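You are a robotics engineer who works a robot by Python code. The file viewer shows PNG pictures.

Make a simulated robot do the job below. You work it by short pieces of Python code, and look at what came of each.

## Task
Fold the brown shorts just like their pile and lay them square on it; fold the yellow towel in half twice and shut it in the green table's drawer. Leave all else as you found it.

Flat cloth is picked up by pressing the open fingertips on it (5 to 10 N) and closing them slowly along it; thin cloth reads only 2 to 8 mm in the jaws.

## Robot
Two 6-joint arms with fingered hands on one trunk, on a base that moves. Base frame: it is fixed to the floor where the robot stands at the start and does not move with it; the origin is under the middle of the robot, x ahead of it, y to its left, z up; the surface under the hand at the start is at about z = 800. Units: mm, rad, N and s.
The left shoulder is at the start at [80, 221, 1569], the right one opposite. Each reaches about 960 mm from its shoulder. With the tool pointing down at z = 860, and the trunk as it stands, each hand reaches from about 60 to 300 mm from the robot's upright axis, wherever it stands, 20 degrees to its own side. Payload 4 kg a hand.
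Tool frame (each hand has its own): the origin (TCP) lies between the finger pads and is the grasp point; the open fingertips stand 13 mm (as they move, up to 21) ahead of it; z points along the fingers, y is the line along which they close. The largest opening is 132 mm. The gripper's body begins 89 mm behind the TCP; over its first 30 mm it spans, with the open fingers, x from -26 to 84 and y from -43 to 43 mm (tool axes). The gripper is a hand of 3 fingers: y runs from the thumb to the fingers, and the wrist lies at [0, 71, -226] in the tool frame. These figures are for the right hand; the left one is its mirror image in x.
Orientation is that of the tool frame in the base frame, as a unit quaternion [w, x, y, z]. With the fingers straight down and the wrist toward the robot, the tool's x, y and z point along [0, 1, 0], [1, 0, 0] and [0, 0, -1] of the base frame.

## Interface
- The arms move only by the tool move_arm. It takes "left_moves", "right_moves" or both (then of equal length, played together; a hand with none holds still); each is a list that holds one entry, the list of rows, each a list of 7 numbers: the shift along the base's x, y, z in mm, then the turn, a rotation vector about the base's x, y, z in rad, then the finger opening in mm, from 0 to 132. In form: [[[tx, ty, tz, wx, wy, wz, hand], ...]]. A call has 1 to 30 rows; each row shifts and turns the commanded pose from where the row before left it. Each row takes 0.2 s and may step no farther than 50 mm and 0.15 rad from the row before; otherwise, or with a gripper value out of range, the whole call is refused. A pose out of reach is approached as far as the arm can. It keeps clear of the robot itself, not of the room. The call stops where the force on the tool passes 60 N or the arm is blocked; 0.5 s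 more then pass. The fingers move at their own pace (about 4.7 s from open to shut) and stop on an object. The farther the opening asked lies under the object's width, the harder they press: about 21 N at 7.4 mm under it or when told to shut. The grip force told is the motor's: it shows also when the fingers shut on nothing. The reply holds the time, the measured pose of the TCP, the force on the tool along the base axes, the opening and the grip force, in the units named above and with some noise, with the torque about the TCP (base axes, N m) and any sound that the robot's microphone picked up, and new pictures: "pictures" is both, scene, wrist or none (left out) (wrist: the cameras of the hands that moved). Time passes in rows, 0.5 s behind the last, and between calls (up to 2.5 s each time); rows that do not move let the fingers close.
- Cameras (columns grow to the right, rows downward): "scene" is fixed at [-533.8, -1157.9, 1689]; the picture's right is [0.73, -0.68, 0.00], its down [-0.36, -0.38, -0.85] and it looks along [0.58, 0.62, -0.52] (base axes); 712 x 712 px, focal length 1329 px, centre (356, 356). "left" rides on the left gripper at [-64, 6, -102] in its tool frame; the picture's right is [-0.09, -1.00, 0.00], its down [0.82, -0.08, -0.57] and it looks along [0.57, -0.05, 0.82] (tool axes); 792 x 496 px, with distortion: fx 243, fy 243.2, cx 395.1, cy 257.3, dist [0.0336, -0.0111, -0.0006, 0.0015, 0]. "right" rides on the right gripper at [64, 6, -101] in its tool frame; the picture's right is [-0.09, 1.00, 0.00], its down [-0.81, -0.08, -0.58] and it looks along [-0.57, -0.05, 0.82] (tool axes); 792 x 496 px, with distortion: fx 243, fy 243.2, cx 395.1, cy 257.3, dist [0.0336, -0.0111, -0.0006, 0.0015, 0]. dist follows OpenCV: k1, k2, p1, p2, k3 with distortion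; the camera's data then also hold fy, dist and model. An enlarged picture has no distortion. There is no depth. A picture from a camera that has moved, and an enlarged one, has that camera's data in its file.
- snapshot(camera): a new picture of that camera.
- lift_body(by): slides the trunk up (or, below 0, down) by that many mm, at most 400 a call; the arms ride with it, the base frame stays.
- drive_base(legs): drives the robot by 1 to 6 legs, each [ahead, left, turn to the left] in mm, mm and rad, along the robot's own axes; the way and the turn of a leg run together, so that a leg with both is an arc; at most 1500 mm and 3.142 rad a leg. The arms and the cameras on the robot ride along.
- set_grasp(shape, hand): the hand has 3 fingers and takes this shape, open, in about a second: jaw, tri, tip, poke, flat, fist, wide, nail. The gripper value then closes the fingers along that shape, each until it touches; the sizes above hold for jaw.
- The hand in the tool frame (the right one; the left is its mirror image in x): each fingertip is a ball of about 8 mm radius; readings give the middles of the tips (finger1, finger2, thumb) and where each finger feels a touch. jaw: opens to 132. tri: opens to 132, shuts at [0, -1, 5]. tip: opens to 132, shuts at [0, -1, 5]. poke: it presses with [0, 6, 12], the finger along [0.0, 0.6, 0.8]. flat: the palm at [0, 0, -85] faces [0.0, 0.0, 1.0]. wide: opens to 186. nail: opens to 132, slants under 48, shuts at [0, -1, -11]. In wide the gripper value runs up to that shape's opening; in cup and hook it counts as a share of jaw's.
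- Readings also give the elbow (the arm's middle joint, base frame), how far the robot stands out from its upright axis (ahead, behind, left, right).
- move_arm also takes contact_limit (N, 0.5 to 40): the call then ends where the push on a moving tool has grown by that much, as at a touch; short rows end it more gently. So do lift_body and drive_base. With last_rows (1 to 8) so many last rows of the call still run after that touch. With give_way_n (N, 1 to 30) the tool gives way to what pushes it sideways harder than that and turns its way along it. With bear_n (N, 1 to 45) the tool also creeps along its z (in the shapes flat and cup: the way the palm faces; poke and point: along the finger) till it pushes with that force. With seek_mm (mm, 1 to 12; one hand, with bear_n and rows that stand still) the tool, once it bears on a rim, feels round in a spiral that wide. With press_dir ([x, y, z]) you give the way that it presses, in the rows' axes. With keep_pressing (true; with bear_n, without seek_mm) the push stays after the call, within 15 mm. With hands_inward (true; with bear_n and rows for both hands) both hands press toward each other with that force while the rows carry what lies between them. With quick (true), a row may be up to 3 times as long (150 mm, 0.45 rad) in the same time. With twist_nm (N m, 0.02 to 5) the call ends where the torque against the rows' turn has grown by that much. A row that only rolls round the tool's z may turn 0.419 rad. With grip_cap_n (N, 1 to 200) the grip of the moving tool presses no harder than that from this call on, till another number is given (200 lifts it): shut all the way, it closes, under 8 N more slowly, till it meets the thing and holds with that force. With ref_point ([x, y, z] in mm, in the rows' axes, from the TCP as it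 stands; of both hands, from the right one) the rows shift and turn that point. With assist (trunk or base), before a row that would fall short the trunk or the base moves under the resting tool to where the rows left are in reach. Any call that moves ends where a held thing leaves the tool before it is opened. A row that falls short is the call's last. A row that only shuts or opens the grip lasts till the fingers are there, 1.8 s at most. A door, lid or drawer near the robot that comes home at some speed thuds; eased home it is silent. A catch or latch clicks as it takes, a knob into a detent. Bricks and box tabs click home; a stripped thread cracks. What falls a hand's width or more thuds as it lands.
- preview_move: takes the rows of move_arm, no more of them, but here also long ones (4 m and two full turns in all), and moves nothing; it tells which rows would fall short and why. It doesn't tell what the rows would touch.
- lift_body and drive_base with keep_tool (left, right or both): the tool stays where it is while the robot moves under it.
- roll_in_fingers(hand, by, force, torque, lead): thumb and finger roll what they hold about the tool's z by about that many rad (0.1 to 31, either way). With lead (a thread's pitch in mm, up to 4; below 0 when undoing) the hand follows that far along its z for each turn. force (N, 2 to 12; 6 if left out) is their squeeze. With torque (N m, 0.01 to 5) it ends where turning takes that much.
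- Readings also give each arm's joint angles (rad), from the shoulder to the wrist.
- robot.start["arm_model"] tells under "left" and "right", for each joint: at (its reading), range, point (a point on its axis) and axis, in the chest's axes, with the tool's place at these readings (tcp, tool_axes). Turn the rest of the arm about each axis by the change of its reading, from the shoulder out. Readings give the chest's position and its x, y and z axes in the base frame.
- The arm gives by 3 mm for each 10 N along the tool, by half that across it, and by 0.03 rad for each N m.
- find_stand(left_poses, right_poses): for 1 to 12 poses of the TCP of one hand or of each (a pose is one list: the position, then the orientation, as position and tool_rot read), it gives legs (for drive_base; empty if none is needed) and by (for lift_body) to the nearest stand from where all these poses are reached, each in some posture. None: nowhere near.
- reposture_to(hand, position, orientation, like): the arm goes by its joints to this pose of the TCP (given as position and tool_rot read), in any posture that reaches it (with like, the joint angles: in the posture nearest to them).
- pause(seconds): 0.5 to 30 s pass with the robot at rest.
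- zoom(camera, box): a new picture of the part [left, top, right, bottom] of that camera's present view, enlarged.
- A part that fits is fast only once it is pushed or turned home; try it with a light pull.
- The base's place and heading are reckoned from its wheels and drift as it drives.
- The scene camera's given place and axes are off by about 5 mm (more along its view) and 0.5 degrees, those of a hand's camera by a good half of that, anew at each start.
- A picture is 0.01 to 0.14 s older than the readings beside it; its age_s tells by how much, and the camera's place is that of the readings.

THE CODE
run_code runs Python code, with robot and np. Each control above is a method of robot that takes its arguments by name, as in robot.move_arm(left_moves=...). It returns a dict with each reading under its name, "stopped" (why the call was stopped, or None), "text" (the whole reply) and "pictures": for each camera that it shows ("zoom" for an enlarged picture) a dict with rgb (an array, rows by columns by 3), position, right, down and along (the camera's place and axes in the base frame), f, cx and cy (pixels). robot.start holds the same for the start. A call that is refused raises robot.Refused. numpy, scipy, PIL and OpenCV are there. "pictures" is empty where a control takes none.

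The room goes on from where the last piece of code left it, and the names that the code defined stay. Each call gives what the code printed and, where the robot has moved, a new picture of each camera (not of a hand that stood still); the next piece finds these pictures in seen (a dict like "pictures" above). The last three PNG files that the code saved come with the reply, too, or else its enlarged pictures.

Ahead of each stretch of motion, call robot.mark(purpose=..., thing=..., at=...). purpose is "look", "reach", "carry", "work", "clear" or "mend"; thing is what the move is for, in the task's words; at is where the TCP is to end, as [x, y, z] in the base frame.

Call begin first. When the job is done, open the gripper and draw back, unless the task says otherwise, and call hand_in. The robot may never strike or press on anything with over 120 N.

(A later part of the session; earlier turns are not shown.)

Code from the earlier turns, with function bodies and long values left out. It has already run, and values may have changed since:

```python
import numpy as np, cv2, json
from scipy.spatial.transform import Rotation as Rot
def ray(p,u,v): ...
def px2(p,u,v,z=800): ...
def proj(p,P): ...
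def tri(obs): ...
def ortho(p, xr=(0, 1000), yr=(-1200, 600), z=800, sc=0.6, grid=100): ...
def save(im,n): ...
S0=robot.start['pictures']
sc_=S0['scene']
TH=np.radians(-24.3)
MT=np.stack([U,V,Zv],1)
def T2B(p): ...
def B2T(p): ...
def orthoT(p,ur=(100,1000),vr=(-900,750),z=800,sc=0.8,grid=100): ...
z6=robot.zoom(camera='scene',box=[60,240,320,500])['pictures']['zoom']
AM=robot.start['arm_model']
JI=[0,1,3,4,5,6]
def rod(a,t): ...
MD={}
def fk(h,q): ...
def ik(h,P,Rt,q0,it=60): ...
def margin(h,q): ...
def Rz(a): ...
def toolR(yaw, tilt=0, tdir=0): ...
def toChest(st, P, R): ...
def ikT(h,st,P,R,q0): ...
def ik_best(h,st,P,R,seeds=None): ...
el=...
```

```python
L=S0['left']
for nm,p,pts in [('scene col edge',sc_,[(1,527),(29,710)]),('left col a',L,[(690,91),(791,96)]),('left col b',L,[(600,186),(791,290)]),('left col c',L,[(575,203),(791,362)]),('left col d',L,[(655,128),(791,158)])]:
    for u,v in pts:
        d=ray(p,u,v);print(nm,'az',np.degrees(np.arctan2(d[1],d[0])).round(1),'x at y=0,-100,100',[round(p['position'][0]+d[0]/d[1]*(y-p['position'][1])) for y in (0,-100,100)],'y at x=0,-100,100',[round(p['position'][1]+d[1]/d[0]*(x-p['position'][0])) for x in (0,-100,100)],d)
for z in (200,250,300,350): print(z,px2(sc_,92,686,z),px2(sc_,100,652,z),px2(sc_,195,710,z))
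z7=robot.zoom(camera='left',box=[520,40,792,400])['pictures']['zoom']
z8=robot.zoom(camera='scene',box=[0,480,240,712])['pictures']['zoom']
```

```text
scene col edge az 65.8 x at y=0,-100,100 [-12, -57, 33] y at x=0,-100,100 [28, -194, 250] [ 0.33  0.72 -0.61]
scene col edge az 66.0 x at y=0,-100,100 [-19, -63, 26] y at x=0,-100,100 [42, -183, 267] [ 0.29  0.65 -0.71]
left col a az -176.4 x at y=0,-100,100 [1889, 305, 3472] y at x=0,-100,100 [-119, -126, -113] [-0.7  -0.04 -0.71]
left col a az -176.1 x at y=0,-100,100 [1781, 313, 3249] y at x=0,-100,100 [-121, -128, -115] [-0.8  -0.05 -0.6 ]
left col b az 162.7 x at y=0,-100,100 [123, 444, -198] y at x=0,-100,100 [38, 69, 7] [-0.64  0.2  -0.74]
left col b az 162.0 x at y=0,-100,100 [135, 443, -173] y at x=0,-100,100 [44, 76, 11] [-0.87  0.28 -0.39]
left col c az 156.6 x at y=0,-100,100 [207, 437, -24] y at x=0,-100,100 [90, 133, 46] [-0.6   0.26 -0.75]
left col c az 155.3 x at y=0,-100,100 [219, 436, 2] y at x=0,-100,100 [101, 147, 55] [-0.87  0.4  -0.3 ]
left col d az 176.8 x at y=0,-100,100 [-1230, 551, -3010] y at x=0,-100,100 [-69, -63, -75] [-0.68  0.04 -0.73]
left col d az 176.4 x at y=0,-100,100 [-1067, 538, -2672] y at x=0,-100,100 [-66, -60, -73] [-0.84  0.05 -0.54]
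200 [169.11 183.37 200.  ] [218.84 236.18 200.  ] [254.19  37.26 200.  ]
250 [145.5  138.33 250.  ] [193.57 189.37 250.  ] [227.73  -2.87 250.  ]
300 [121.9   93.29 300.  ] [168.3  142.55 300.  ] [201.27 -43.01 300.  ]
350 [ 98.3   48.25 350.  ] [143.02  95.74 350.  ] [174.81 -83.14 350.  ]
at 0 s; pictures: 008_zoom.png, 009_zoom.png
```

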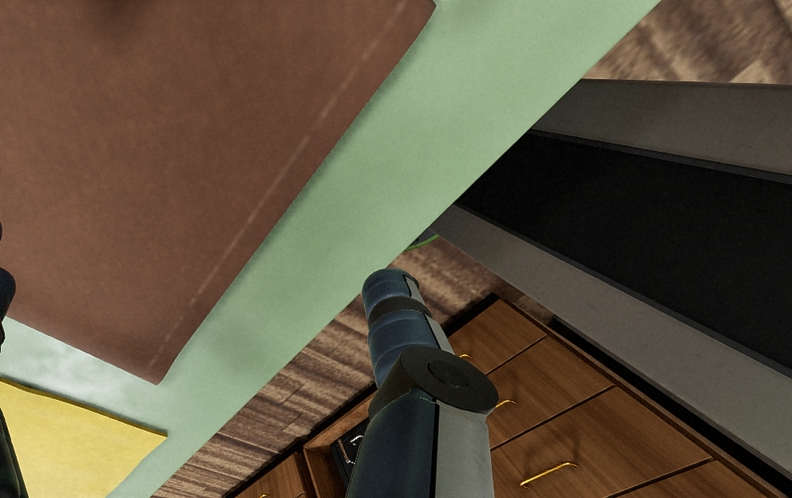

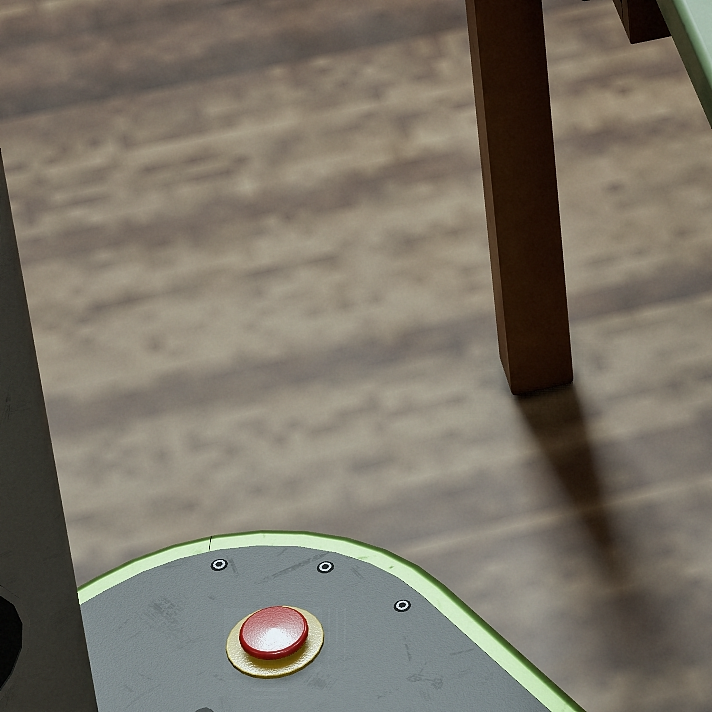

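```python
import time
def segd(p1,q1,p2,q2):
    d1=q1-p1;d2=q2-p2;r=p1-p2;a=d1@d1;e=d2@d2;f=d2@r;c=d1@r;b=d1@d2;den=a*e-b*b
    s=np.clip((b*f-c*e)/den,0,1) if den>1e-6 else 0
    t=(b*s+f)/e
    if t<0:t=0;s=np.clip(-c/a,0,1)
    elif t>1:t=1;s=np.clip((b-c)/a,0,1)
    return np.linalg.norm(p1+d1*s-p2-d2*t)
def caps(h,pts,P,R):
    P=np.asarray(P,float);sx=1 if h=='right' else -1
    palm=P+R@np.array([0,0,-115]);cam=P+R@np.array([64*sx,6,-102])
    return [(pts[1],pts[3],65),(pts[3],pts[5],58),(pts[5],palm,55),(palm,P+R@np.array([0,0,-20]),40),(palm,cam,25)]
def clear(c1,c2): return min(segd(a,b,c,d)-r-s for a,b,r in c1 for c,d,s in c2)
def foldpath(u,v0,v1,H,yaw,tilt,n=7):
    out=[]
    for s in np.linspace(0,1,n):
        a=np.pi*s;v=(v0+v1)/2+(v0-v1)/2*np.cos(a);z=812+H*np.sin(a)+10*s
        out.append((np.array([u,v,z]),toolR(yaw,tilt*s,-90)))
    return out
def evalpath(h,sts,path,seed):
    q=seed;res=[];mg=9
    for st,(P,R) in zip(sts,path):
        q2,e,pts=ikT(h,st,P,R,q)
        if e>2e-3:return None
        if res and np.abs(q2-q).max()>1.3:return None
        q=q2;mg=min(mg,margin(h,q),abs(q[5])-0.15,q[3]-0.35);res.append((q,caps(h,pts,P,R),pts))
    return mg,res
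def seedfor(h,st,P,yaw):
    Rc=Rz(np.radians(st[2]));sh=np.array([st[0],st[1],0])+Rc@np.array([80,221 if h=='left' else -221,0])
    az=np.degrees(np.arctan2(P[1]-sh[1],P[0]-sh[0]));rel=np.radians((yaw-az+180)%360-180);a=np.radians(az-st[2])
    return np.array([a,0,0,1.3,0,-1.3,rel]) if h=='left' else np.array([-a,0,0,1.3,0,-1.3,-rel])
rng=np.random.default_rng(0);out=[];t0=time.time()
while time.time()-t0<50:
    st=(rng.uniform(0,185),rng.uniform(-450,350),rng.uniform(-60,70),rng.uniform(1330,1585))
    near='left' if st[2]>0 else 'right';far='right' if near=='left' else 'left'
    y1=rng.choice([90,-90]);y2=rng.choice([90,-90])
    p2=foldpath(795,136,-165,110,y2,45);r2=evalpath(far,[st]*7,p2,seedfor(far,st,p2[0][0],y2))
    if r2 is None:continue
    p1=foldpath(350,261,-285,190,y1,45);r1=evalpath(near,[st]*7,p1,seedfor(near,st,p1[0][0],y1))
    if r1 is None:continue
    cl=min(clear(a[1],b[1]) for a,b in zip(r1[1],r2[1]))
    out.append((min(r1[0],r2[0],cl/300),st,near,y1,y2,r1[0],r2[0],cl))
out.sort(key=lambda x:-x[0]);print(len(out))
for o in out[:15]:print(np.round(o[0],2),np.round(o[1]),o[2:5],np.round(o[5:],2))
```

```text
1
-0.25 [  79. -116.  -38. 1388.] ('right', np.int64(-90), np.int64(90)) [ -0.04   0.06 -74.57]
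at 0 s; pictures: none, as the robot has not moved
```

```python
def foldpath2(u,v0,v1,D,H,yaw,tilt,mid=0.45):
    c=-18
    A=[(v0,812,0),((v0+c+D/2)/2,812+H*0.6,tilt*mid/2),(c+D/2,812+H,tilt*mid)]
    B=[(c-D/2,812+H,tilt*mid),((v1+c-D/2)/2,815+H*0.6,tilt*(1+mid)/2),(v1,825,tilt)]
    return [(np.array([u,v,z]),toolR(yaw,t,-90)) for v,z,t in A+B]
out=[];t0=time.time()
while time.time()-t0<55:
    st=(rng.uniform(0,185),rng.uniform(-100,350),rng.uniform(-40,50),rng.uniform(1380,1585));D=rng.uniform(200,290)
    sts=[st]*3+[(st[0],st[1]-D,st[2],st[3])]*3
    near='left' if st[2]>0 else 'right';far='right' if near=='left' else 'left'
    y1=int(rng.choice([90,-90]));y2=int(rng.choice([90,-90]))
    p2=foldpath2(795,136,-165,D,70,y2,45);r2=evalpath(far,sts,p2,seedfor(far,st,p2[0][0],y2))
    if r2 is None:continue
    p1=foldpath2(350,261,-285,D,160,y1,45);r1=evalpath(near,sts,p1,seedfor(near,st,p1[0][0],y1))
    if r1 is None:continue
    cl=min(clear(a[1],b[1]) for a,b in zip(r1[1],r2[1]))
    out.append((min(r1[0],r2[0],cl/300),st,D,near,y1,y2,r1[0],r2[0],cl))
out.sort(key=lambda x:-x[0]);print(len(out))
for o in out[:20]:print(np.round(o[0],2),np.round(o[1]),round(o[2]),o[3:6],np.round(o[6:],2))
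```

```text
101
0.11 [ 170.   -8.   36. 1490.] 287 ('left', 90, 90) [ 0.22  0.14 32.92]
0.1 [ 141.  -71.   46. 1485.] 247 ('left', 90, -90) [ 0.1   0.27 42.46]
0.1 [ 170.  -10.   32. 1479.] 240 ('left', 90, -90) [ 0.22  0.33 30.05]
0.09 [ 144.  112.  -20. 1457.] 285 ('right', -90, 90) [ 0.09  0.15 39.2 ]
0.08 [ 133.   25.   18. 1424.] 267 ('left', 90, -90) [ 0.08  0.09 23.04]
0.08 [ 104.   78.  -40. 1491.] 209 ('right', -90, 90) [ 0.11  0.08 29.37]
0.05 [ 122.   56.  -24. 1450.] 286 ('right', -90, 90) [ 0.34  0.4  15.53]
0.03 [ 135.   88.  -39. 1488.] 202 ('right', -90, 90) [ 0.03  0.3  26.97]
0.02 [ 137.   16.  -25. 1490.] 201 ('right', -90, 90) [ 0.19  0.02 25.86]
0.01 [ 144.   21.  -28. 1466.] 228 ('right', -90, 90) [0.26 0.39 4.09]
0.01 [ 168.   70.    8. 1390.] 278 ('left', 90, -90) [0.03 0.45 3.26]
0.0 [ 132.   65.  -20. 1421.] 261 ('right', -90, 90) [0.18 0.36 0.06]
-0.01 [ 155.  -25.   45. 1436.] 253 ('left', 90, 90) [ 0.01  0.09 -2.2 ]
-0.01 [ 148.    4.  -26. 1448.] 202 ('right', -90, 90) [ 0.2   0.35 -3.74]
-0.02 [ 127.  -34.  -20. 1452.] 239 ('right', -90, 90) [ 0.4   0.37 -4.96]
-0.03 [ 163.   -4.   43. 1438.] 242 ('left', 90, -90) [ 0.05  0.41 -7.77]
-0.03 [ 151.   17.   34. 1439.] 237 ('left', 90, -90) [ 0.09  0.43 -7.79]
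-0.03 [ 147.  -39.   -5. 1414.] 241 ('right', -90, 90) [ 0.24  0.34 -8.33]
-0.03 [ 163.   65.   29. 1461.] 248 ('left', 90, -90) [ 0.2   0.37 -8.85]
-0.03 [ 178.   29.   21. 1395.] 266 ('left', 90, 90) [ 0.01  0.03 -9.67]
at 0 s; pictures: none, as the robot has not moved
```

```python
print('left front leg',B2T(px2(sc_,173,604,0)),B2T(px2(sc_,193,600,0)))
from scipy.optimize import minimize
def score(x,y2=-90,verbose=False,tilt=55):
    st=(x[0],x[1],x[2],x[3]);D=x[4]
    if D>290 or x[0]>200:return -1
    sts=[st]*3+[(st[0],st[1]-D,st[2],st[3])]*3
    p2=foldpath2(795,136,-165,D,70,y2,tilt,mid=x[5]);r2=evalpath('right',sts,p2,seedfor('right',st,p2[0][0],y2))
    if r2 is None:return -1
    p1=foldpath2(350,261,-285,D,x[7],90,tilt,mid=x[6]);r1=evalpath('left',sts,p1,seedfor('left',st,p1[0][0],90))
    if r1 is None:return -1
    cl=[clear(a[1],b[1]) for a,b in zip(r1[1],r2[1])]
    if verbose:
        for a,b,c in zip(r1[1],r2[1],cl):print(a[0],a[2][3].round(),'|',b[0],b[2][3].round(),round(c))
    return min(r1[0],r2[0],min(cl)/300)
x=np.array([170,-10,32,1479,250,.45,.45,160]);sg=np.array([15,25,4,15,15,.1,.1,10]);best=score(x);print(best);t0=time.time()
while time.time()-t0<40:
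    y=x+sg*rng.normal(size=8)*rng.choice([1,.4]);y[5:7]=np.clip(y[5:7],0,1);y[7]=np.clip(y[7],130,200);s_=score(y)
    if s_>best:best=s_;x=y
print(best,x);score(x,verbose=True)
```

```text
left front leg [266.77 598.96   0.  ] [304.44 597.72  -0.  ]
-1
0.24240393403601757 [ 185.91   14.88   31.33 1458.18  284.27    1.      0.    130.58]
[-0.17 -0.4   0.    1.9   0.65 -1.76  1.23] [  36.  206. 1098.] | [ 0.12  0.26  0.    1.22  0.67 -1.23  1.85] [ 488.  -75. 1106.] 285
[-0.47 -0.46  0.    2.17  0.71 -1.73  1.61] [   7.  237. 1105.] | [ 0.33  0.17  0.    1.29  1.19 -1.33  1.55] [ 467. -109. 1096.] 215
[-0.79 -0.43  0.    2.3   0.68 -1.66  1.95] [  23.  276. 1101.] | [ 0.48  0.21  0.    1.03  1.68 -1.54  1.24] [ 484. -122. 1100.] 164
[-0.79 -0.43  0.    2.3   0.68 -1.66  1.95] [  23.   -8. 1101.] | [ 0.48  0.21  0.    1.03  1.68 -1.54  1.24] [ 484. -406. 1100.] 164
[-1.37 -0.18  0.    1.99  0.15 -1.65  2.42] [ 118.  -14. 1083.] | [ 0.48  0.26  0.    0.88  1.68 -1.55  1.14] [ 501. -406. 1106.] 73
[-1.63  0.2   0.    1.23 -0.12 -1.66  2.65] [ 192. -136. 1099.] | [ 0.49  0.35  0.    0.62  1.67 -1.57  0.97] [ 534. -405. 1120.] 92
at 0 s; pictures: none, as the robot has not moved
```

```python
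def score2(x,verbose=False,tilt=55):
    st=(x[0],x[1],x[2],x[3]);D=x[4]
    if D>280 or x[0]>190:return -1
    sts=[st]*3+[(st[0],st[1]-D,st[2],st[3])]*3
    p2=foldpath2(795,136,-165,D,70,90,tilt,mid=x[5]);r2=evalpath('left',sts,p2,seedfor('left',st,p2[0][0],90))
    if r2 is None:return -1
    p1=foldpath2(350,261,-285,D,x[7],-90,tilt,mid=x[6]);r1=evalpath('right',sts,p1,seedfor('right',st,p1[0][0],-90))
    if r1 is None:return -1
    cl=[clear(a[1],b[1]) for a,b in zip(r1[1],r2[1])]
    if verbose:
        for a,b,c in zip(r1[1],r2[1],cl):print(a[0],a[2][3].round(),a[2][5].round(),'|',b[0],b[2][3].round(),round(c))
    return min(r1[0],r2[0],min(cl)/250)
x=np.array([130,80,-26,1460,275,.45,.45,160]);best=score2(x);print(best);t0=time.time()
while time.time()-t0<40:
    y=x+sg*rng.normal(size=8)*rng.choice([1,.4]);y[5:7]=np.clip(y[5:7],0,1);y[7]=np.clip(y[7],130,200);s_=score2(y)
    if s_>best:best=s_;x=y
print(best,x);score2(x,verbose=True)
```

```text
-1
0.2695281972922491 [ 164.27  -42.03  -25.28 1520.5   273.64    0.25    1.    130.  ]
[-1.6   0.49  0.    0.68  0.51 -0.57  2.38] [ 228.  -83. 1207.] [ 350.  190. 1038.] | [ 0.62  0.32  0.    0.94  0.69 -1.45  1.24] [ 485.  152. 1177.] 68
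[-1.41 -0.02  0.    1.45  1.1  -0.63  1.87] [ 161. -251. 1145.] [ 350.   23. 1057.] | [ 0.54  0.25  0.    1.19  0.57 -1.52  1.42] [ 462.  138. 1167.] 69
[-1.13 -0.24  0.    1.52  1.9  -0.95  1.14] [ 104. -307. 1148.] [ 350. -107. 1014.] | [ 0.46  0.23  0.    1.32  0.46 -1.56  1.54] [ 454.  127. 1164.] 94
[-1.13 -0.24  0.    1.52  1.9  -0.95  1.14] [ 104. -581. 1148.] [ 350. -380. 1014.] | [ 0.46  0.23  0.    1.32  0.46 -1.56  1.54] [ 454. -146. 1164.] 94
[-0.91 -0.26  0.    1.38  1.87 -1.2   1.04] [  90. -575. 1149.] [ 350. -445.  965.] | [ 0.27  0.27  0.    1.16  0.1  -1.41  1.73] [ 467. -172. 1169.] 159
[-0.63 -0.18  0.    1.05  1.76 -1.49  0.86] [ 116. -553. 1145.] [ 350. -510.  897.] | [ 0.11  0.47  0.    0.62 -0.27 -1.19  2.02] [ 525. -215. 1204.] 269
at 0 s; pictures: none, as the robot has not moved
```

```python
from scipy.interpolate import PchipInterpolator, CubicSpline
ST=dict(robot.start)
def upd(r):
    for k,v in r.items():
        if k!='pictures':ST[k]=v
    return r
def pose(h):
    q=ST[h+'_tool_rot'];R=Rot.from_quat([q[1],q[2],q[3],q[0]]).as_matrix()
    return B2T(ST[h+'_position']),MT.T@R
def stand():
    x,y,a=ST['robot x, y, heading'];p=B2T([x,y,0]);return (p[0],p[1],np.degrees(a-TH),ST['chest position'][2])
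def show(hs=('left','right')):
    print('t',ST['t'],'stopped',ST['stopped'],'stand',np.round(stand(),1))
    for h in hs:
        P,R=pose(h);print(h,'P',P.round(1),'y',R[:,1],'z',R[:,2],'w',ST[h+'_width'],'g',ST[h+'_grip_force'],'F',B2T(ST[h+'_ft_force']).round(1),'q',np.array(ST[h+'_joint angles']),'\n   tips',ST[h+'_fingertips'])
def curve(keys,start):
    ks=[start]+list(keys);n=len(ks);t=np.arange(n)
    P=np.array([k[0] for k in ks],float);W=np.array([k[2] for k in ks],float)
    fp=PchipInterpolator(t,P);Rs=[k[1] for k in ks]
    def f(s):
        i=min(int(s),n-2);a=s-i
        w=Rot.from_matrix(Rs[i+1]@Rs[i].T).as_rotvec()
        return fp(s),Rot.from_rotvec(w*a).as_matrix()@Rs[i],W[i]+(W[i+1]-W[i])*a
    return f,n-1
def plan(keys,step=42,rstep=0.13,starts=None,ease=True,nmin=1):
    # keys: {hand:[(P,R,width),...]} same count per hand, table frame
    fs={h:curve(keys[h],(starts[h] if starts else (*pose(h),min(132,ST[h+'_width'])))) for h in keys}
    n=list(fs.values())[0][1];ss=np.linspace(0,n,80*n+1)
    sm={h:[fs[h][0](s) for s in ss] for h in fs}
    cost=np.full(len(ss)-1,1e-6)
    for h in sm:
        c=np.array([max(np.linalg.norm(b[0]-a[0])/step,np.linalg.norm(Rot.from_matrix(b[1]@a[1].T).as_rotvec())/rstep) for a,b in zip(sm[h],sm[h][1:])])
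        cost=np.maximum(cost,c)
    C=np.r_[0,np.cumsum(cost)];N=max(nmin,int(np.ceil(C[-1]+(1 if ease else 0))))
    w=np.ones(N)
    if ease and N>2:w[0]=w[-1]=0.5
    lv=np.r_[0,np.cumsum(w)]/w.sum()*C[-1];si=np.interp(lv,C,ss)
    return {h:[fs[h][0](s) for s in si] for h in fs}
def rows_of(pl):
    out={}
    for h,ps in pl.items():
        out[h+'_moves']=[[[*map(float,T2B(b[0]-a[0])),*map(float,T2B(Rot.from_matrix(b[1]@a[1].T).as_rotvec())),float(np.clip(b[2],0,132))] for a,b in zip(ps,ps[1:])]]
    return out
def caps(h,pts,P,R):
    P=np.asarray(P,float);sx=1 if h=='right' else -1
    palm=P+R@np.array([0,0,-115]);cam=P+R@np.array([64*sx,6,-102])
    return [(pts[1],pts[3],62),(pts[3],pts[5],48),(pts[5],palm,50),(palm,P+R@np.array([0,0,-30]),35),(palm,cam,25)]
def sim(pl,st=None,q0=None,every=3,quiet=False):
    st=st or stand();q={h:np.array(q0[h] if q0 else ST[h+'_joint angles']) for h in('left','right')}
    N=len(list(pl.values())[0]);worst=[0,9,999,0]
    for i in range(N):
        cs={};line=''
        for h in('left','right'):
            if h in pl:P,R,_=pl[h][i]
            else:
                p,Rr,_,_=fk(h,q[h]);_,_,Rc,o=toChest(st,np.zeros(3),np.eye(3));P=Rc@p+o;R=Rc@Rr
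            qn,e,pts=ikT(h,st,P,R,q[h]);dq=np.abs(qn-q[h]).max() if i else 0;q[h]=qn;cs[h]=caps(h,pts,P,R)
            if h in pl:
                worst[0]=max(worst[0],e);worst[1]=min(worst[1],margin(h,qn));worst[3]=max(worst[3],dq)
                line+=f' {h[0]} {P.round()} q{qn[JI]} e{e:.3f} el{pts[3][2]:.0f} wr{pts[5][2]:.0f}'
        c=clear(cs['left'],cs['right']);worst[2]=min(worst[2],c)
        if not quiet and (i%every==0 or i==N-1):print(i,line,'cl',round(c))
    print('rows',N-1,'err %.3f margin %.2f clear %.0f maxdq %.2f'%tuple(worst));return q
def go(pl,**kw):
    rw=rows_of(pl);N=len(list(rw.values())[0][0]);r=None
    for i in range(0,N,30):
        r=upd(robot.move_arm(**{k:[v[0][i:i+30]] for k,v in rw.items()},**kw))
        if r['stopped']:break
    return r
def leg_to(u,v,hd):
    s=stand();th=np.radians(hd-s[2]);d=Rz(-np.radians(s[2]))[:2,:2]@np.array([u-s[0],v-s[1]])
    if abs(th)>1e-4:
        Vm=np.array([[np.sin(th),-(1-np.cos(th))],[1-np.cos(th),np.sin(th)]])/th;d=np.linalg.solve(Vm,d)
    return [float(d[0]),float(d[1]),float(th)]
def mark(p,thing,P): robot.mark(purpose=p,thing=thing,at=[float(a) for a in T2B(P)])
for x in ([150,30,-28,1500,270,.4,.8,150],[160,10,-28,1500,270,.4,.8,150],[150,20,-32,1500,270,.4,.8,150]):
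    print(x,score2(np.array(x,float),verbose=True))
```

```text
[-1.53  0.25  0.    1.12  0.48 -0.79  2.37] [ 184.  -91. 1146.] [ 350.  190. 1038.] | [ 0.53  0.29  0.    1.05  0.71 -1.42  1.39] [ 471.  194. 1152.] 55
[-1.29 -0.12  0.    1.69  0.92 -0.88  2.02] [ 113. -207. 1124.] [ 350.   39. 1085.] | [ 0.41  0.25  0.    1.26  0.5  -1.48  1.61] [ 457.  179. 1147.] 58
[-0.94 -0.32  0.    1.83  1.48 -1.12  1.56] [  44. -237. 1133.] [ 350.  -91. 1075.] | [ 0.3   0.27  0.    1.33  0.31 -1.53  1.76] [ 459.  163. 1148.] 84
[-0.94 -0.32  0.    1.83  1.48 -1.12  1.56] [  44. -507. 1133.] [ 350. -361. 1075.] | [ 0.3   0.27  0.    1.33  0.31 -1.53  1.76] [ 459. -107. 1148.] 84
[-0.64 -0.32  0.    1.6   1.61 -1.42  1.28] [  37. -484. 1133.] [ 350. -437.  998.] | [ 0.15  0.34  0.    1.09  0.02 -1.43  1.9 ] [ 479. -135. 1160.] 169
[-0.32 -0.16  0.    1.12  1.55 -1.76  0.96] [  96. -467. 1124.] [ 350. -510.  897.] | [ 0.04  0.59  0.    0.48 -0.25 -1.2   2.13] [ 541. -186. 1210.] 293
[150, 30, -28, 1500, 270, 0.4, 0.8, 150] 0.13092175340574486
[-1.57  0.29  0.    1.06  0.46 -0.76  2.41] [ 196.  -96. 1151.] [ 350.  190. 1038.] | [ 0.57  0.26  0.    1.09  0.7  -1.46  1.37] [ 470.  180. 1148.] 52
[-1.36 -0.1   0.    1.67  0.89 -0.83  2.07] [ 128. -222. 1124.] [ 350.   39. 1085.] | [ 0.45  0.22  0.    1.3   0.5  -1.51  1.58] [ 455.  165. 1143.] 48
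[-1.02 -0.32  0.    1.83  1.49 -1.03  1.57] [  58. -263. 1133.] [ 350.  -91. 1075.] | [ 0.34  0.23  0.    1.38  0.31 -1.56  1.73] [ 456.  150. 1143.] 72
[-1.02 -0.32  0.    1.83  1.49 -1.03  1.57] [  58. -533. 1133.] [ 350. -361. 1075.] | [ 0.34  0.23  0.    1.38  0.31 -1.56  1.73] [ 456. -120. 1143.] 72
[-0.73 -0.34  0.    1.61  1.64 -1.34  1.27] [  43. -513. 1134.] [ 350. -437.  998.] | [ 0.19  0.29  0.    1.17  0.02 -1.45  1.87] [ 474. -144. 1152.] 155
[-0.4  -0.19  0.    1.15  1.6  -1.69  0.96] [  94. -488. 1125.] [ 350. -510.  897.] | [ 0.06  0.48  0.    0.67 -0.25 -1.27  2.08] [ 524. -186. 1185.] 277
[160, 10, -28, 1500, 270, 0.4, 0.8, 150] 0.19089857252791056
[-1.57  0.29  0.    1.05  0.5  -0.79  2.33] [ 179.  -85. 1152.] [ 350.  190. 1038.] | [ 0.65  0.26  0.    1.09  0.7  -1.46  1.36] [ 470.  178. 1148.] 52
[-1.34 -0.08  0.    1.65  0.93 -0.89  2.01] [ 108. -203. 1124.] [ 350.   39. 1085.] | [ 0.53  0.22  0.    1.31  0.5  -1.52  1.57] [ 455.  163. 1142.] 47
[-1.   -0.28  0.    1.8   1.48 -1.12  1.57] [  43. -237. 1129.] [ 350.  -91. 1075.] | [ 0.41  0.22  0.    1.38  0.31 -1.56  1.72] [ 456.  148. 1143.] 70
[-1.   -0.28  0.    1.8   1.48 -1.12  1.57] [  43. -507. 1129.] [ 350. -361. 1075.] | [ 0.41  0.22  0.    1.38  0.31 -1.56  1.72] [ 456. -122. 1143.] 70
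[-0.73 -0.28  0.    1.57  1.61 -1.41  1.29] [  37. -490. 1130.] [ 350. -437.  998.] | [ 0.26  0.29  0.    1.17  0.02 -1.46  1.86] [ 474. -146. 1152.] 154
[-0.43 -0.12  0.    1.08  1.57 -1.73  0.97] [  94. -477. 1124.] [ 350. -510.  897.] | [ 0.14  0.47  0.    0.69 -0.25 -1.28  2.08] [ 523. -187. 1183.] 276
[150, 20, -32, 1500, 270, 0.4, 0.8, 150] 0.1865504583842419
at 0 s; pictures: none, as the robot has not moved
```

```python
def xfer(st,P,R):
    Pc,Rr,_,_=toChest(st,P,R);_,_,Rc,o=toChest(stand(),np.zeros(3),np.eye(3));return Rc@Pc+o,Rc@Rr
def prev(seq):
    # seq: {hand:[(P,R,w)...]} in current table frame
    pl={h:[(*pose(h),ST[h+'_width'])]+list(seq[h]) for h in seq}
    r=robot.preview_move(**rows_of(pl));print(r['text'])
for st0 in [(160,15,-28,1500),(130,50,-28,1480)]:
    D=270;sts=[st0]*3+[(st0[0],st0[1]-D,st0[2],st0[3])]*3
    p1=foldpath2(350,261,-285,D,150,-90,55,mid=.8);p2=foldpath2(795,136,-165,D,70,90,55,mid=.4)
    pre1=[(np.array([350,-100,930.]),toolR(-60))];pre2=[(np.array([700,50,900.]),toolR(60))]
    seq={'right':[(*xfer(s_,*p),50) for s_,p in zip([st0]+sts,pre1+p1)],'left':[(*xfer(s_,*p),50) for s_,p in zip([st0]+sts,pre2+p2)]}
    prev(seq)
```

```text
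right hand would fall short: row 1, 2, 3, 4, 5, 6, 7 (row 1: joint 5 at its end (1 is at the shoulder); short by 487.0 mm and 0.541 rad; another posture of the arm reaches the last pose; with assist the robot looks for a place from which the rows are in reach)
left fingertips at the last pose, as now bent (base frame): [[506.0, 423.0, 952.0], [485.0, 411.0, 952.0], [536.0, 341.0, 830.0]]
right fingertips at the last pose, as now bent (base frame): [[209.0, 33.0, 831.0], [188.0, 21.0, 831.0], [159.0, 102.0, 954.0]]
right hand would fall short: row 1, 2, 3, 4, 5, 6, 7 (row 1: joint 5 at its end (1 is at the shoulder); short by 467.0 mm and 0.541 rad; another posture of the arm reaches the last pose; with assist the robot looks for a place from which the rows are in reach)
left fingertips at the last pose, as now bent (base frame): [[549.0, 406.0, 972.0], [528.0, 395.0, 972.0], [579.0, 324.0, 850.0]]
right fingertips at the last pose, as now bent (base frame): [[252.0, 16.0, 851.0], [231.0, 5.0, 851.0], [202.0, 85.0, 974.0]]
at 0 s; pictures: scene
```

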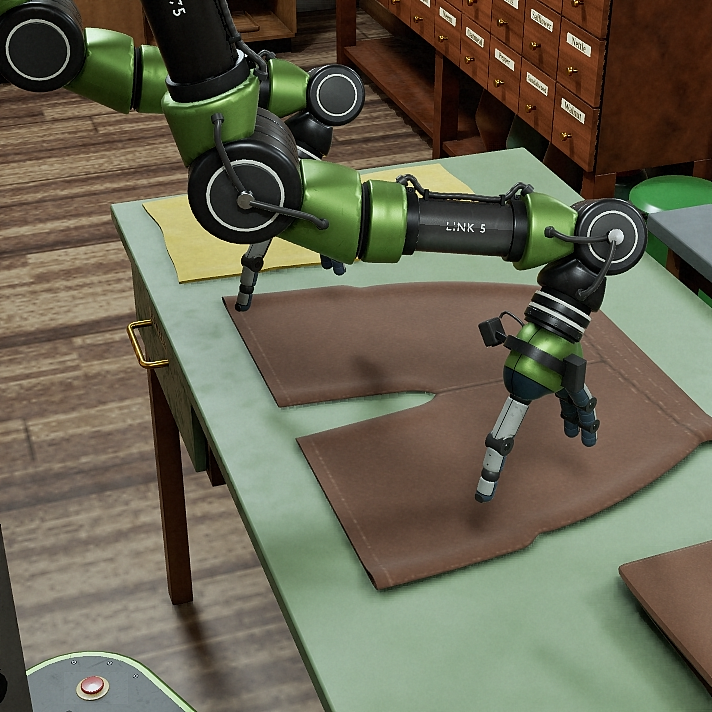

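```python
def fkT(h,st,q):
    p,Rr,_,_=fk(h,q);_,_,Rc,o=toChest(st,np.zeros(3),np.eye(3));return Rc@p+o,Rc@Rr
def jkeys(h,st,q0,q1,w0,w1,n=8,zmin=None):
    ks=[]
    for s in np.linspace(0,1,n+1)[1:]:
        P,R=fkT(h,st,np.array(q0)*(1-s)+np.array(q1)*s)
        if zmin is not None:P[2]=max(P[2],zmin)
        ks.append((P,R,w0+(w1-w0)*s))
    return ks
st0=(150,25,-28,1568.5)
tg={'right':(np.array([350,258,935.]),toolR(-90)),'left':(np.array([790,136,935.]),toolR(90))}
keys={};starts={}
for h in tg:
    q1,e,_=ikT(h,st0,*tg[h],seedfor(h,st0,tg[h][0],-90 if h=='right' else 90));print(h,q1,e)
    keys[h]=jkeys(h,st0,ST[h+'_joint angles'],q1,132,50,zmin=890);starts[h]=(*fkT(h,st0,np.array(ST[h+'_joint angles'])),132)
pl=plan(keys,starts=starts);sim(pl,st=st0)
prev({h:[(*xfer(st0,k[0],k[1]),k[2]) for k in keys[h]] for h in keys})
print(leg_to(*st0[:3]))
```

```text
right [-1.53  0.21  0.    1.33  0.41 -0.95  2.47] 2.346811733512777e-06
left [ 0.54  0.24  0.    1.29  0.7  -1.57  1.51] 7.033413792171281e-06
0  l [ 504. -193.  902.] q[-0.55  0.29  1.12  0.38 -2.    0.6 ] e0.000 el1220 wr1128 r [ 230. -564.  902.] q[ 0.67  0.14  1.31 -0.45 -2.   -0.74] e0.000 el1204 wr1128 cl 278
3  l [ 550. -177.  903.] q[-0.44  0.28  1.14  0.41 -1.95  0.7 ] e0.000 el1219 wr1131 r [ 332. -566.  901.] q[ 0.43  0.15  1.32 -0.35 -1.89 -0.4 ] e0.000 el1204 wr1132 cl 256
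6  l [ 599. -151.  906.] q[-0.31  0.28  1.16  0.45 -1.9   0.81] e0.000 el1218 wr1135 r [ 448. -533.  907.] q[ 0.17  0.16  1.31 -0.25 -1.76 -0.02] e0.000 el1205 wr1136 cl 213
9  l [ 643. -119.  909.] q[-0.18  0.27  1.18  0.49 -1.85  0.91] e0.000 el1218 wr1139 r [ 544. -458.  918.] q[-0.08  0.17  1.31 -0.14 -1.64  0.36] e0.000 el1206 wr1140 cl 156
12  l [682. -83. 912.] q[-0.05  0.26  1.2   0.52 -1.8   1.02] e0.000 el1217 wr1143 r [ 608. -354.  927.] q[-0.33  0.19  1.31 -0.04 -1.53  0.72] e0.000 el1208 wr1144 cl 99
15  l [714. -44. 916.] q[ 0.07  0.26  1.22  0.56 -1.76  1.11] e0.000 el1216 wr1146 r [ 627. -234.  930.] q[-0.57  0.18  1.33  0.05 -1.42  1.08] e0.000 el1207 wr1147 cl 48
18  l [739.  -5. 920.] q[ 0.18  0.25  1.23  0.59 -1.71  1.21] e0.000 el1215 wr1150 r [ 622. -111.  930.] q[-0.79  0.2   1.31  0.14 -1.31  1.4 ] e0.000 el1209 wr1151 cl 25
21  l [758.  33. 924.] q[ 0.28  0.25  1.25  0.62 -1.67  1.29] e0.000 el1215 wr1153 r [581.   4. 928.] q[-1.    0.2   1.32  0.21 -1.21  1.71] e0.000 el1209 wr1153 cl 35
24  l [773.  70. 928.] q[ 0.37  0.24  1.27  0.65 -1.63  1.37] e0.000 el1214 wr1156 r [516. 108. 927.] q[-1.2   0.21  1.32  0.29 -1.12  1.99] e0.000 el1210 wr1157 cl -13
27  l [784. 107. 932.] q[ 0.47  0.24  1.28  0.68 -1.6   1.45] e0.000 el1213 wr1158 r [432. 197. 929.] q[-1.38  0.22  1.31  0.37 -1.04  2.25] e0.000 el1211 wr1159 cl -35
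30  l [790. 136. 935.] q[ 0.54  0.24  1.29  0.7  -1.57  1.51] e0.000 el1213 wr1161 r [350. 258. 935.] q[-1.53  0.21  1.33  0.41 -0.95  2.47] e0.000 el1210 wr1161 cl 1
rows 30 err 0.000 margin 0.01 clear -35 maxdq 0.14
right hand would fall short: row 7, 8 (row 7: the arm would meet the other arm; short by 59.0 mm and 0.087 rad; another posture of the arm reaches the last pose; with assist the robot looks for a place from which the rows are in reach)
left fingertips at the last pose, as now bent (base frame): [[488.0, 468.0, 931.0], [466.0, 457.0, 931.0], [547.0, 331.0, 932.0]]
right fingertips at the last pose, as now bent (base frame): [[111.0, 238.0, 931.0], [90.0, 227.0, 931.0], [31.0, 364.0, 932.0]]
[153.51079339910848, 33.2130237714374, -0.9128071987930343]
at 0 s; pictures: scene
```

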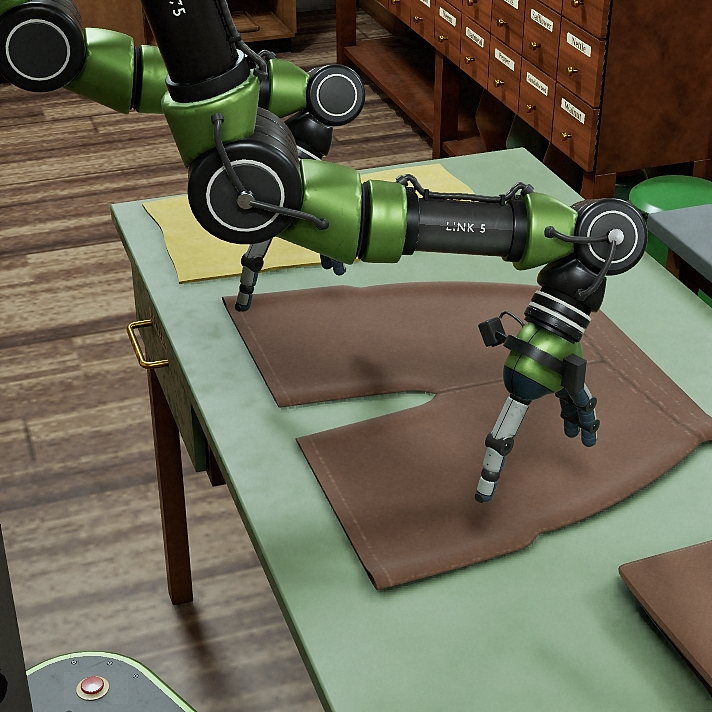

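```python
def evalfold(st0,th,verbose=False,tilt=55,m1=.45,m2=.45,uh=368,uw=778):
    c=-19;dw=135;dh=dw+(uw-uh)*np.tan(np.radians(th/2))
    A2=np.array([uw,c+dw,875.]);B2=np.array([uw,c-dw,875.]);A1=np.array([uh,c+dh,950.]);B1=np.array([uh,c-dh,950.])
    Rr=Rz(np.radians(th));o=Rr@(np.array([st0[0],st0[1],875])-A2)+B2;st1=(o[0],o[1],st0[2]+th,st0[3])
    res={}
    for h,yaw,A,B,v0,v1,m in(('right',-90,A1,B1,265,-295,m1),('left',90,A2,B2,145,-178,m2)):
        Ra=toolR(yaw-th/2,tilt*m,-90-th/2)
        path=[(np.array([A[0],v0,860]),toolR(yaw)),(np.array([A[0],v0,812]),toolR(yaw)),(A,Ra),(B,Rr@Ra),(np.array([A[0],v1,825]),toolR(yaw,tilt,-90)),(np.array([A[0],v1-50,865]),toolR(yaw,tilt,-90))]
        res[h]=evalpath(h,[st0]*3+[st1]*3,path,seedfor(h,st0,path[0][0],yaw))
        if res[h] is None:return -1,st1
    cl=[clear(a[1],b[1]) for a,b in zip(res['left'][1],res['right'][1])]
    if verbose:
        for a,b,c_ in zip(res['right'][1],res['left'][1],cl):print(a[0][JI],a[2][3].round(),a[2][5].round(),'|',b[0][JI],b[2][3].round(),round(c_))
    return min(res['left'][0],res['right'][0],min(cl)/250),st1
f=lambda x:evalfold(tuple(x[:4]),x[4])[0] if (x[0]<180 and 0<=x[4]<25) else -1
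x=np.array([160,110,-25,1480,12.]);best=f(x);print(best);t0=time.time();sg2=np.array([15,20,4,15,3])
while time.time()-t0<30:
    y=x+sg2*rng.normal(size=5)*rng.choice([1,.4]);s_=f(y)
    if s_>best:best=s_;x=y
print(best,x);print(evalfold(tuple(x[:4]),x[4],True))
print(evalfold((165,130,-22,1480),14,True))
```

```text
-0.03182510299056878
0.18804735930475727 [ 165.31  226.94  -34.86 1483.5    24.32]
[-1.25 -0.15  1.77  0.59 -1.22  2.11] [  92.  -10. 1108.] [ 368.  194. 1086.] | [ 0.27  0.17  1.4   0.67 -1.36  1.84] [ 455.  330. 1121.] 47
[-1.25 -0.13  1.61  0.62 -1.1   2.03] [  97.   -6. 1107.] [ 368.  194. 1038.] | [ 0.27  0.2   1.23  0.69 -1.25  1.74] [ 464.  327. 1124.] 73
[-0.82 -0.4   2.08  1.06 -1.25  1.87] [  -2.  -22. 1124.] [ 334.   49. 1125.] | [ 0.02  0.32  1.27  0.25 -1.49  1.94] [ 487.  277. 1140.] 84
[-0.82 -0.4   2.08  1.06 -1.25  1.87] [ 124. -601. 1124.] [ 401. -397. 1125.] | [ 0.02  0.32  1.27  0.25 -1.49  1.94] [ 446. -127. 1140.] 84
[-0.28 -0.38  1.35  1.7  -1.54  0.96] [ 109. -546. 1122.] [ 368. -520.  897.] | [-0.25  0.59  0.54 -0.25 -1.25  2.09] [ 512. -200. 1193.] 259
[ 0.04 -0.44  1.53  1.55 -1.81  1.09] [  90. -507. 1129.] [ 368. -570.  937.] | [-0.33  0.59  0.66 -0.23 -1.39  2.14] [ 505. -219. 1195.] 249
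(np.float64(0.18804735930475727), (np.float64(173.98314285757522), np.float64(-305.2072237168487), np.float64(-10.537945215510415), np.float64(1483.5034990398512)))
[-1.34 -0.05  1.67  0.44 -1.07  2.43] [ 170.  -86. 1104.] [ 368.  194. 1086.] | [ 0.19  0.23  1.34  0.69 -1.45  1.72] [ 443.  282. 1123.] 9
[-1.34 -0.03  1.52  0.48 -0.94  2.35] [ 173.  -82. 1105.] [ 368.  194. 1038.] | [ 0.19  0.25  1.16  0.71 -1.33  1.62] [ 452.  281. 1127.] 38
[-0.92 -0.43  2.12  0.98 -1.05  2.  ] [  52. -166. 1124.] [ 349.    9. 1125.] | [-0.07  0.33  1.26  0.25 -1.51  1.9 ] [ 466.  236. 1139.] 66
[-0.92 -0.43  2.12  0.98 -1.05  2.  ] [ 142. -603. 1124.] [ 387. -362. 1125.] | [-0.07  0.33  1.26  0.25 -1.51  1.9 ] [ 446. -113. 1139.] 66
[-0.12 -0.43  1.39  1.63 -1.64  0.97] [ 109. -514. 1123.] [ 368. -520.  897.] | [-0.32  0.67  0.39 -0.25 -1.19  2.14] [ 527. -197. 1212.] 270
[ 0.23 -0.47  1.56  1.48 -1.94  1.09] [ 102. -467. 1129.] [ 368. -570.  937.] | [-0.4   0.67  0.53 -0.23 -1.35  2.18] [ 516. -215. 1211.] 260
(np.float64(0.03428413666032111), (np.float64(179.82181325441877), np.float64(-288.7139818347324), -8, 1480))
at 0 s; pictures: none, as the robot has not moved
```

```python
def onU(p,u,v,uu):
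    d=B2T(ray(p,u,v));o=B2T(p['position']);return o+d*(uu-o[0])/d[0]
for uu in (238,245,255):
    print(uu,'roots',onU(z6,250,227,uu),onU(z6,297,337,uu),'front bottom right',onU(z6,372,634,uu),'front left top',onU(z6,196,62,uu))
r0=onU(z6,250,227,245)
print('bar',B2T(px2(z6,190,238,r0[2])),B2T(px2(z6,232,343,r0[2])))
st0=(145,215,-36,1475)
print(evalfold(st0,23,True))
st0h=(145,215,-36,1568.5)
tg={'right':(np.array([350,215,955.]),toolR(-90)),'left':(np.array([770,140,975.]),toolR(90))}
keys={};starts={}
for h in tg:
    q1,e,_=ikT(h,st0h,*tg[h],seedfor(h,st0h,tg[h][0],-90 if h=='right' else 90));print(h,q1,e)
    starts[h]=(*fkT(h,st0h,np.array(ST[h+'_joint angles'])),132);print(starts[h][0])
```

```text
238 roots [238.   354.55 745.02] [238.   236.95 747.53] front bottom right [238.    96.31 666.03] front left top [238.   491.42 773.08]
245 roots [245.   400.54 718.38] [245.   279.63 720.96] front bottom right [245.   135.02 637.16] front left top [245.   541.28 747.23]
255 roots [255.   466.25 680.31] [255.   340.59 683.  ] front bottom right [255.   190.31 595.91] front left top [255.  612.5 710.3]
bar [212.74 399.31 718.38] [213.52 288.67 718.38]
[-1.25 -0.08  1.72  0.59 -1.25  2.11] [  88.   -5. 1099.] [ 368.  194. 1086.] | [ 0.33  0.2   1.39  0.67 -1.4   1.81] [ 450.  315. 1116.] 31
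[-1.25 -0.07  1.57  0.62 -1.13  2.03] [  92.   -2. 1099.] [ 368.  194. 1038.] | [ 0.34  0.23  1.22  0.69 -1.29  1.72] [ 458.  312. 1118.] 57
[-0.84 -0.32  2.06  1.05 -1.28  1.9 ] [   0.  -27. 1108.] [ 336.   44. 1125.] | [ 0.08  0.34  1.27  0.25 -1.52  1.91] [ 479.  264. 1134.] 71
[-0.84 -0.32  2.06  1.05 -1.28  1.9 ] [ 118. -589. 1108.] [ 400. -393. 1125.] | [ 0.08  0.34  1.27  0.25 -1.52  1.91] [ 444. -134. 1134.] 71
[-0.35 -0.34  1.35  1.71 -1.52  1.01] [  99. -552. 1109.] [ 368. -520.  897.] | [-0.18  0.58  0.59 -0.25 -1.28  2.06] [ 503. -204. 1182.] 251
[-0.07 -0.4   1.53  1.59 -1.75  1.14] [  77. -525. 1115.] [ 368. -570.  937.] | [-0.26  0.59  0.69 -0.23 -1.41  2.11] [ 497. -224. 1185.] 242
(np.float64(0.12596489157311772), (np.float64(156.63804604416714), np.float64(-310.2028238419187), -13, 1475))
right [-1.15 -0.19  0.    1.84  0.62 -1.3   2.03] 4.485521529635041e-06
[ 142.19 -379.88  901.64]
left [ 0.32  0.18  0.    1.48  0.66 -1.45  1.87] 2.8978775488210643e-06
[465.21 -50.41 901.81]
at 0 s; pictures: none, as the robot has not moved
```

```python
def jkeys(h,st,q0,q1,w0,w1,n=8,zmin=None,pw=None):
    ks=[];pw=np.ones(7) if pw is None else np.array(pw,float)
    for s in np.linspace(0,1,n+1)[1:]:
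        ss=np.where(pw>=1,s**pw,1-(1-s)**(1/pw))
        P,R=fkT(h,st,np.array(q0)*(1-ss)+np.array(q1)*ss)
        if zmin is not None:P[2]=max(P[2],zmin)
        ks.append((P,R,w0+(w1-w0)*s))
    return ks
def reach1(st,q0s,starts):
    keys={}
    for h in tg:
        q1,e,_=ikT(h,st,*tg[h],seedfor(h,st,tg[h][0],-90 if h=='right' else 90))
        keys[h]=jkeys(h,st,q0s[h],q1,132,50,zmin=890,pw=[1,.6,1,.7,1,1,1] if h=='right' else [.7,1,1,1,1,1,1])
    return keys
keys=reach1(st0h,{h:ST[h+'_joint angles'] for h in tg},starts)
pl=plan(keys,starts=starts);sim(pl,st=st0h)
seq={h:[(*xfer(st0h,k[0],k[1]),k[2]) for k in keys[h]] for h in keys}
st1=(156.6,-310.2,-13,1475);th=23;dh=135+410*np.tan(np.radians(11.5))
for h,yaw,u,v0,v1,d,z in(('right',-90,368,265,-295,dh,950),('left',90,778,145,-178,135,875)):
    seq[h]+=[(*xfer(st0,np.array([u,v0,812.]),toolR(yaw)),50),(*xfer(st0,np.array([u,-19+d,z]),toolR(yaw-11.5,25,-101.5)),5),(*xfer(st1,np.array([u,v1,825.]),toolR(yaw,55,-90)),5),(*xfer(st1,np.array([u,v1-50,865.]),toolR(yaw,55,-90)),50)]
prev(seq)
```

```text
0  l [465. -50. 902.] q[-0.55  0.29  1.12  0.38 -2.    0.6 ] e0.000 el1220 wr1128 r [ 142. -380.  902.] q[ 0.67  0.14  1.31 -0.45 -2.   -0.74] e0.000 el1204 wr1128 cl 278
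3  l [534. -36. 907.] q[-0.4   0.27  1.16  0.42 -1.93  0.77] e0.000 el1218 wr1137 r [ 238. -370.  898.] q[ 0.43  0.08  1.4  -0.31 -1.91 -0.38] e0.000 el1198 wr1130 cl 263
6  l [609.  -5. 915.] q[-0.22  0.26  1.22  0.46 -1.84  0.96] e0.000 el1216 wr1148 r [ 343. -320.  905.] q[ 0.15  0.    1.51 -0.14 -1.8   0.05] e0.000 el1194 wr1137 cl 239
9  l [670.  37. 926.] q[-0.05  0.24  1.28  0.51 -1.75  1.17] e0.000 el1214 wr1159 r [ 421. -229.  918.] q[-0.14 -0.06  1.61  0.04 -1.7   0.5 ] e0.000 el1192 wr1147 cl 200
12  l [715.  79. 938.] q[ 0.09  0.22  1.34  0.55 -1.66  1.37] e0.000 el1212 wr1171 r [ 458. -111.  928.] q[-0.44 -0.12  1.7   0.2  -1.58  0.95] e0.000 el1192 wr1157 cl 171
15  l [745. 114. 951.] q[ 0.2   0.21  1.39  0.6  -1.58  1.56] e0.000 el1210 wr1182 r [451.  13. 936.] q[-0.71 -0.16  1.76  0.36 -1.47  1.36] e0.000 el1193 wr1167 cl 176
18  l [763. 135. 964.] q[ 0.28  0.2   1.44  0.63 -1.51  1.73] e0.000 el1208 wr1193 r [408. 130. 945.] q[-0.96 -0.18  1.81  0.51 -1.39  1.74] e0.000 el1193 wr1176 cl 109
21  l [770. 140. 975.] q[ 0.32  0.18  1.48  0.66 -1.45  1.87] e0.000 el1207 wr1201 r [350. 215. 955.] q[-1.15 -0.19  1.84  0.62 -1.3   2.03] e0.000 el1194 wr1181 cl 71
rows 21 err 0.000 margin 0.01 clear 71 maxdq 0.15
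every row is in reach
left fingertips at the last pose, as now bent (base frame): [[587.0, 266.0, 1017.0], [563.0, 261.0, 1017.0], [595.0, 180.0, 895.0]]
right fingertips at the last pose, as now bent (base frame): [[233.0, -23.0, 896.0], [209.0, -28.0, 896.0], [202.0, 57.0, 1018.0]]
at 0 s; pictures: scene
```

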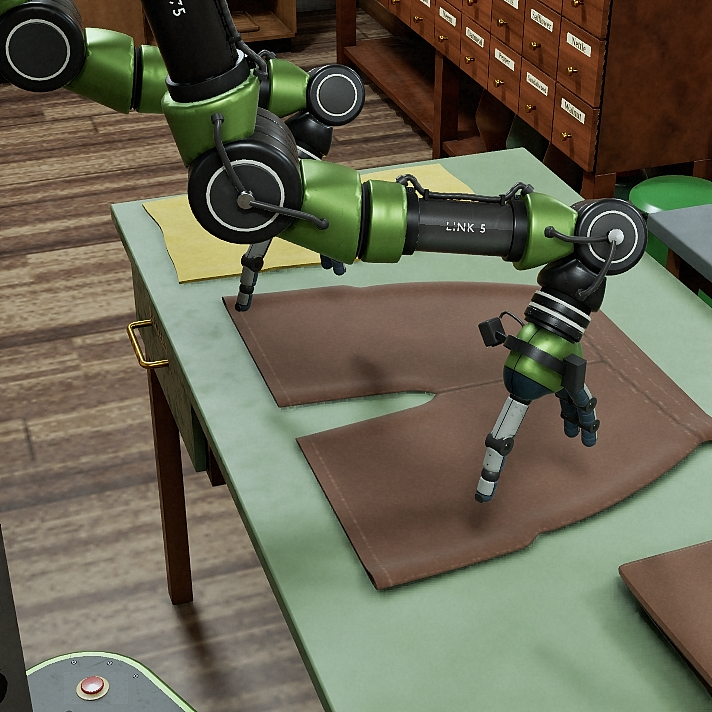

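```python
mark('reach','brown shorts',[465,-50,902])
lg=leg_to(145,215,-36);print(lg)
r=upd(robot.drive_base(legs=[lg]));print(r['text']);show()
```

```text
[127.08290220008189, 241.84281844905857, -1.0524335389525807]
t: 3.0
left_position: [390.3, -246.6, 899.5]
left_tool_rot: [-0.001, 0.969, 0.247, 0.001]
left_ft_force: [-0.2, 0.0, -0.6]
left_ft_torque: [0.0, -0.04, 0.02]
left_width: 131.8
left_grip_force: 0.0
left_shape: jaw
left_fingertips: [[-11.3, 73.8, 5.6], [12.0, 73.6, 5.2], [0.0, -74.6, 4.1]]
left_joint angles: [-0.553, 0.288, 0.0, 1.117, 0.379, -1.997, 0.606]
left_elbow: [441.0, 24.0, 1220.0]
right_position: [-43.1, -406.3, 899.0]
right_tool_rot: [-0.001, 0.969, 0.247, 0.001]
right_ft_force: [0.2, 0.4, 0.7]
right_ft_torque: [-0.07, 0.0, 0.02]
right_width: 131.8
right_grip_force: 0.1
right_shape: jaw
right_fingertips: [[12.0, 74.8, 5.2], [-10.9, 73.9, 5.0], [-0.2, -74.2, 4.2]]
right_joint angles: [0.667, 0.147, 0.0, 1.309, -0.45, -1.997, -0.74]
right_elbow: [46.0, -136.0, 1203.0]
trunk travel left (down, up): [-821.0, 19.0]
robot x, y, heading: [213.9, 131.4, -1.076]
stands out: [550.0, 290.0, 320.0, 540.0]
chest position: [217.6, 127.5, 1568.5]
chest axes: [[0.4787, -0.878, -0.0024], [0.878, 0.4787, 0.0008], [0.0004, -0.0024, 1.0]]
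t 3.0 stopped None stand [ 140.9  207.8  -37.4 1568.5]
left P [457.2 -64.1 899.5] y [ 0.8 -0.6 -0. ] z [ 0.  0. -1.] w 131.8 g 0.0 F [-0.2 -0.1 -0.6] q [-0.55  0.29  0.    1.12  0.38 -2.    0.61] 
   tips [[-11.3, 73.8, 5.6], [12.0, 73.6, 5.2], [0.0, -74.6, 4.1]]
right P [ 127.9 -388.   899. ] y [ 0.8 -0.6 -0. ] z [ 0.  0. -1.] w 131.8 g 0.1 F [0.  0.4 0.7] q [ 0.67  0.15  0.    1.31 -0.45 -2.   -0.74] 
   tips [[12.0, 74.8, 5.2], [-10.9, 73.9, 5.0], [-0.2, -74.2, 4.2]]
at 3 s; pictures: scene, right, left
```

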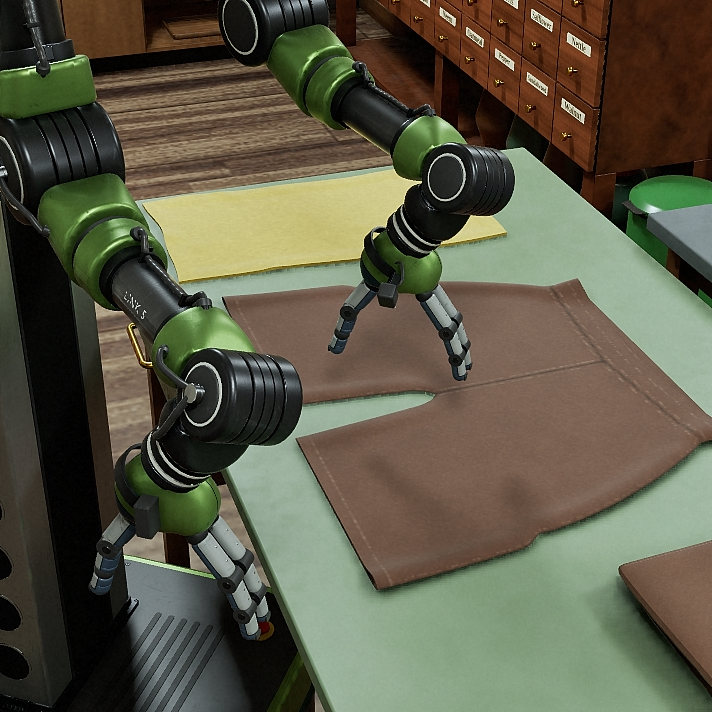

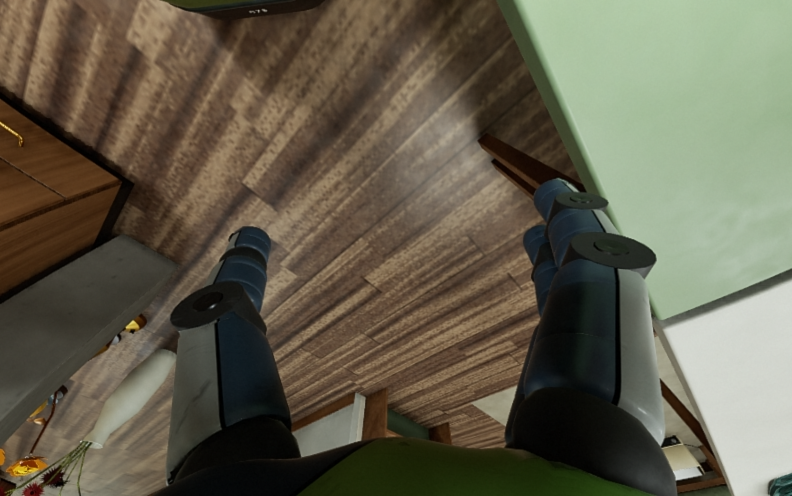

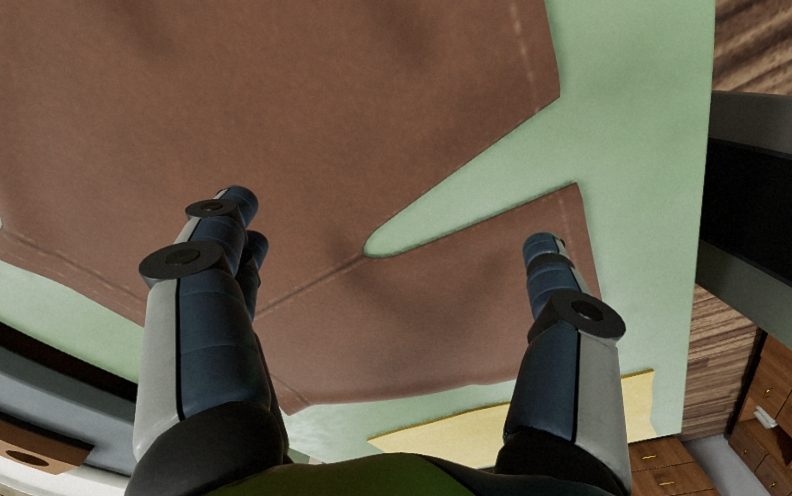

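```python
S1=dict(seen)
zA=robot.zoom(camera='scene',box=[130,130,712,712])['pictures']['zoom']
save(orthoT(zA,z=804),'o_scene.png');save(orthoT(S1['left'],z=804),'o_left.png');save(orthoT(S1['right']),'o_right.png')
print('right leg foot',B2T(px2(S1['right'],480,141,0)),B2T(px2(S1['right'],486,134,0)),B2T(px2(S1['right'],493,162,0)))
print('base edge', B2T(px2(S1['right'],170,0,200)),B2T(px2(S1['right'],310,5,200)))
```

```text
right leg foot [ 288.43 -677.54    0.  ] [ 316.57 -672.05    0.  ] [ 286.44 -777.17    0.  ]
base edge [-104.52  124.57  200.  ] [124.87 -97.55 200.  ]
at 3 s; pictures: o_scene.png, o_left.png, o_right.png
```

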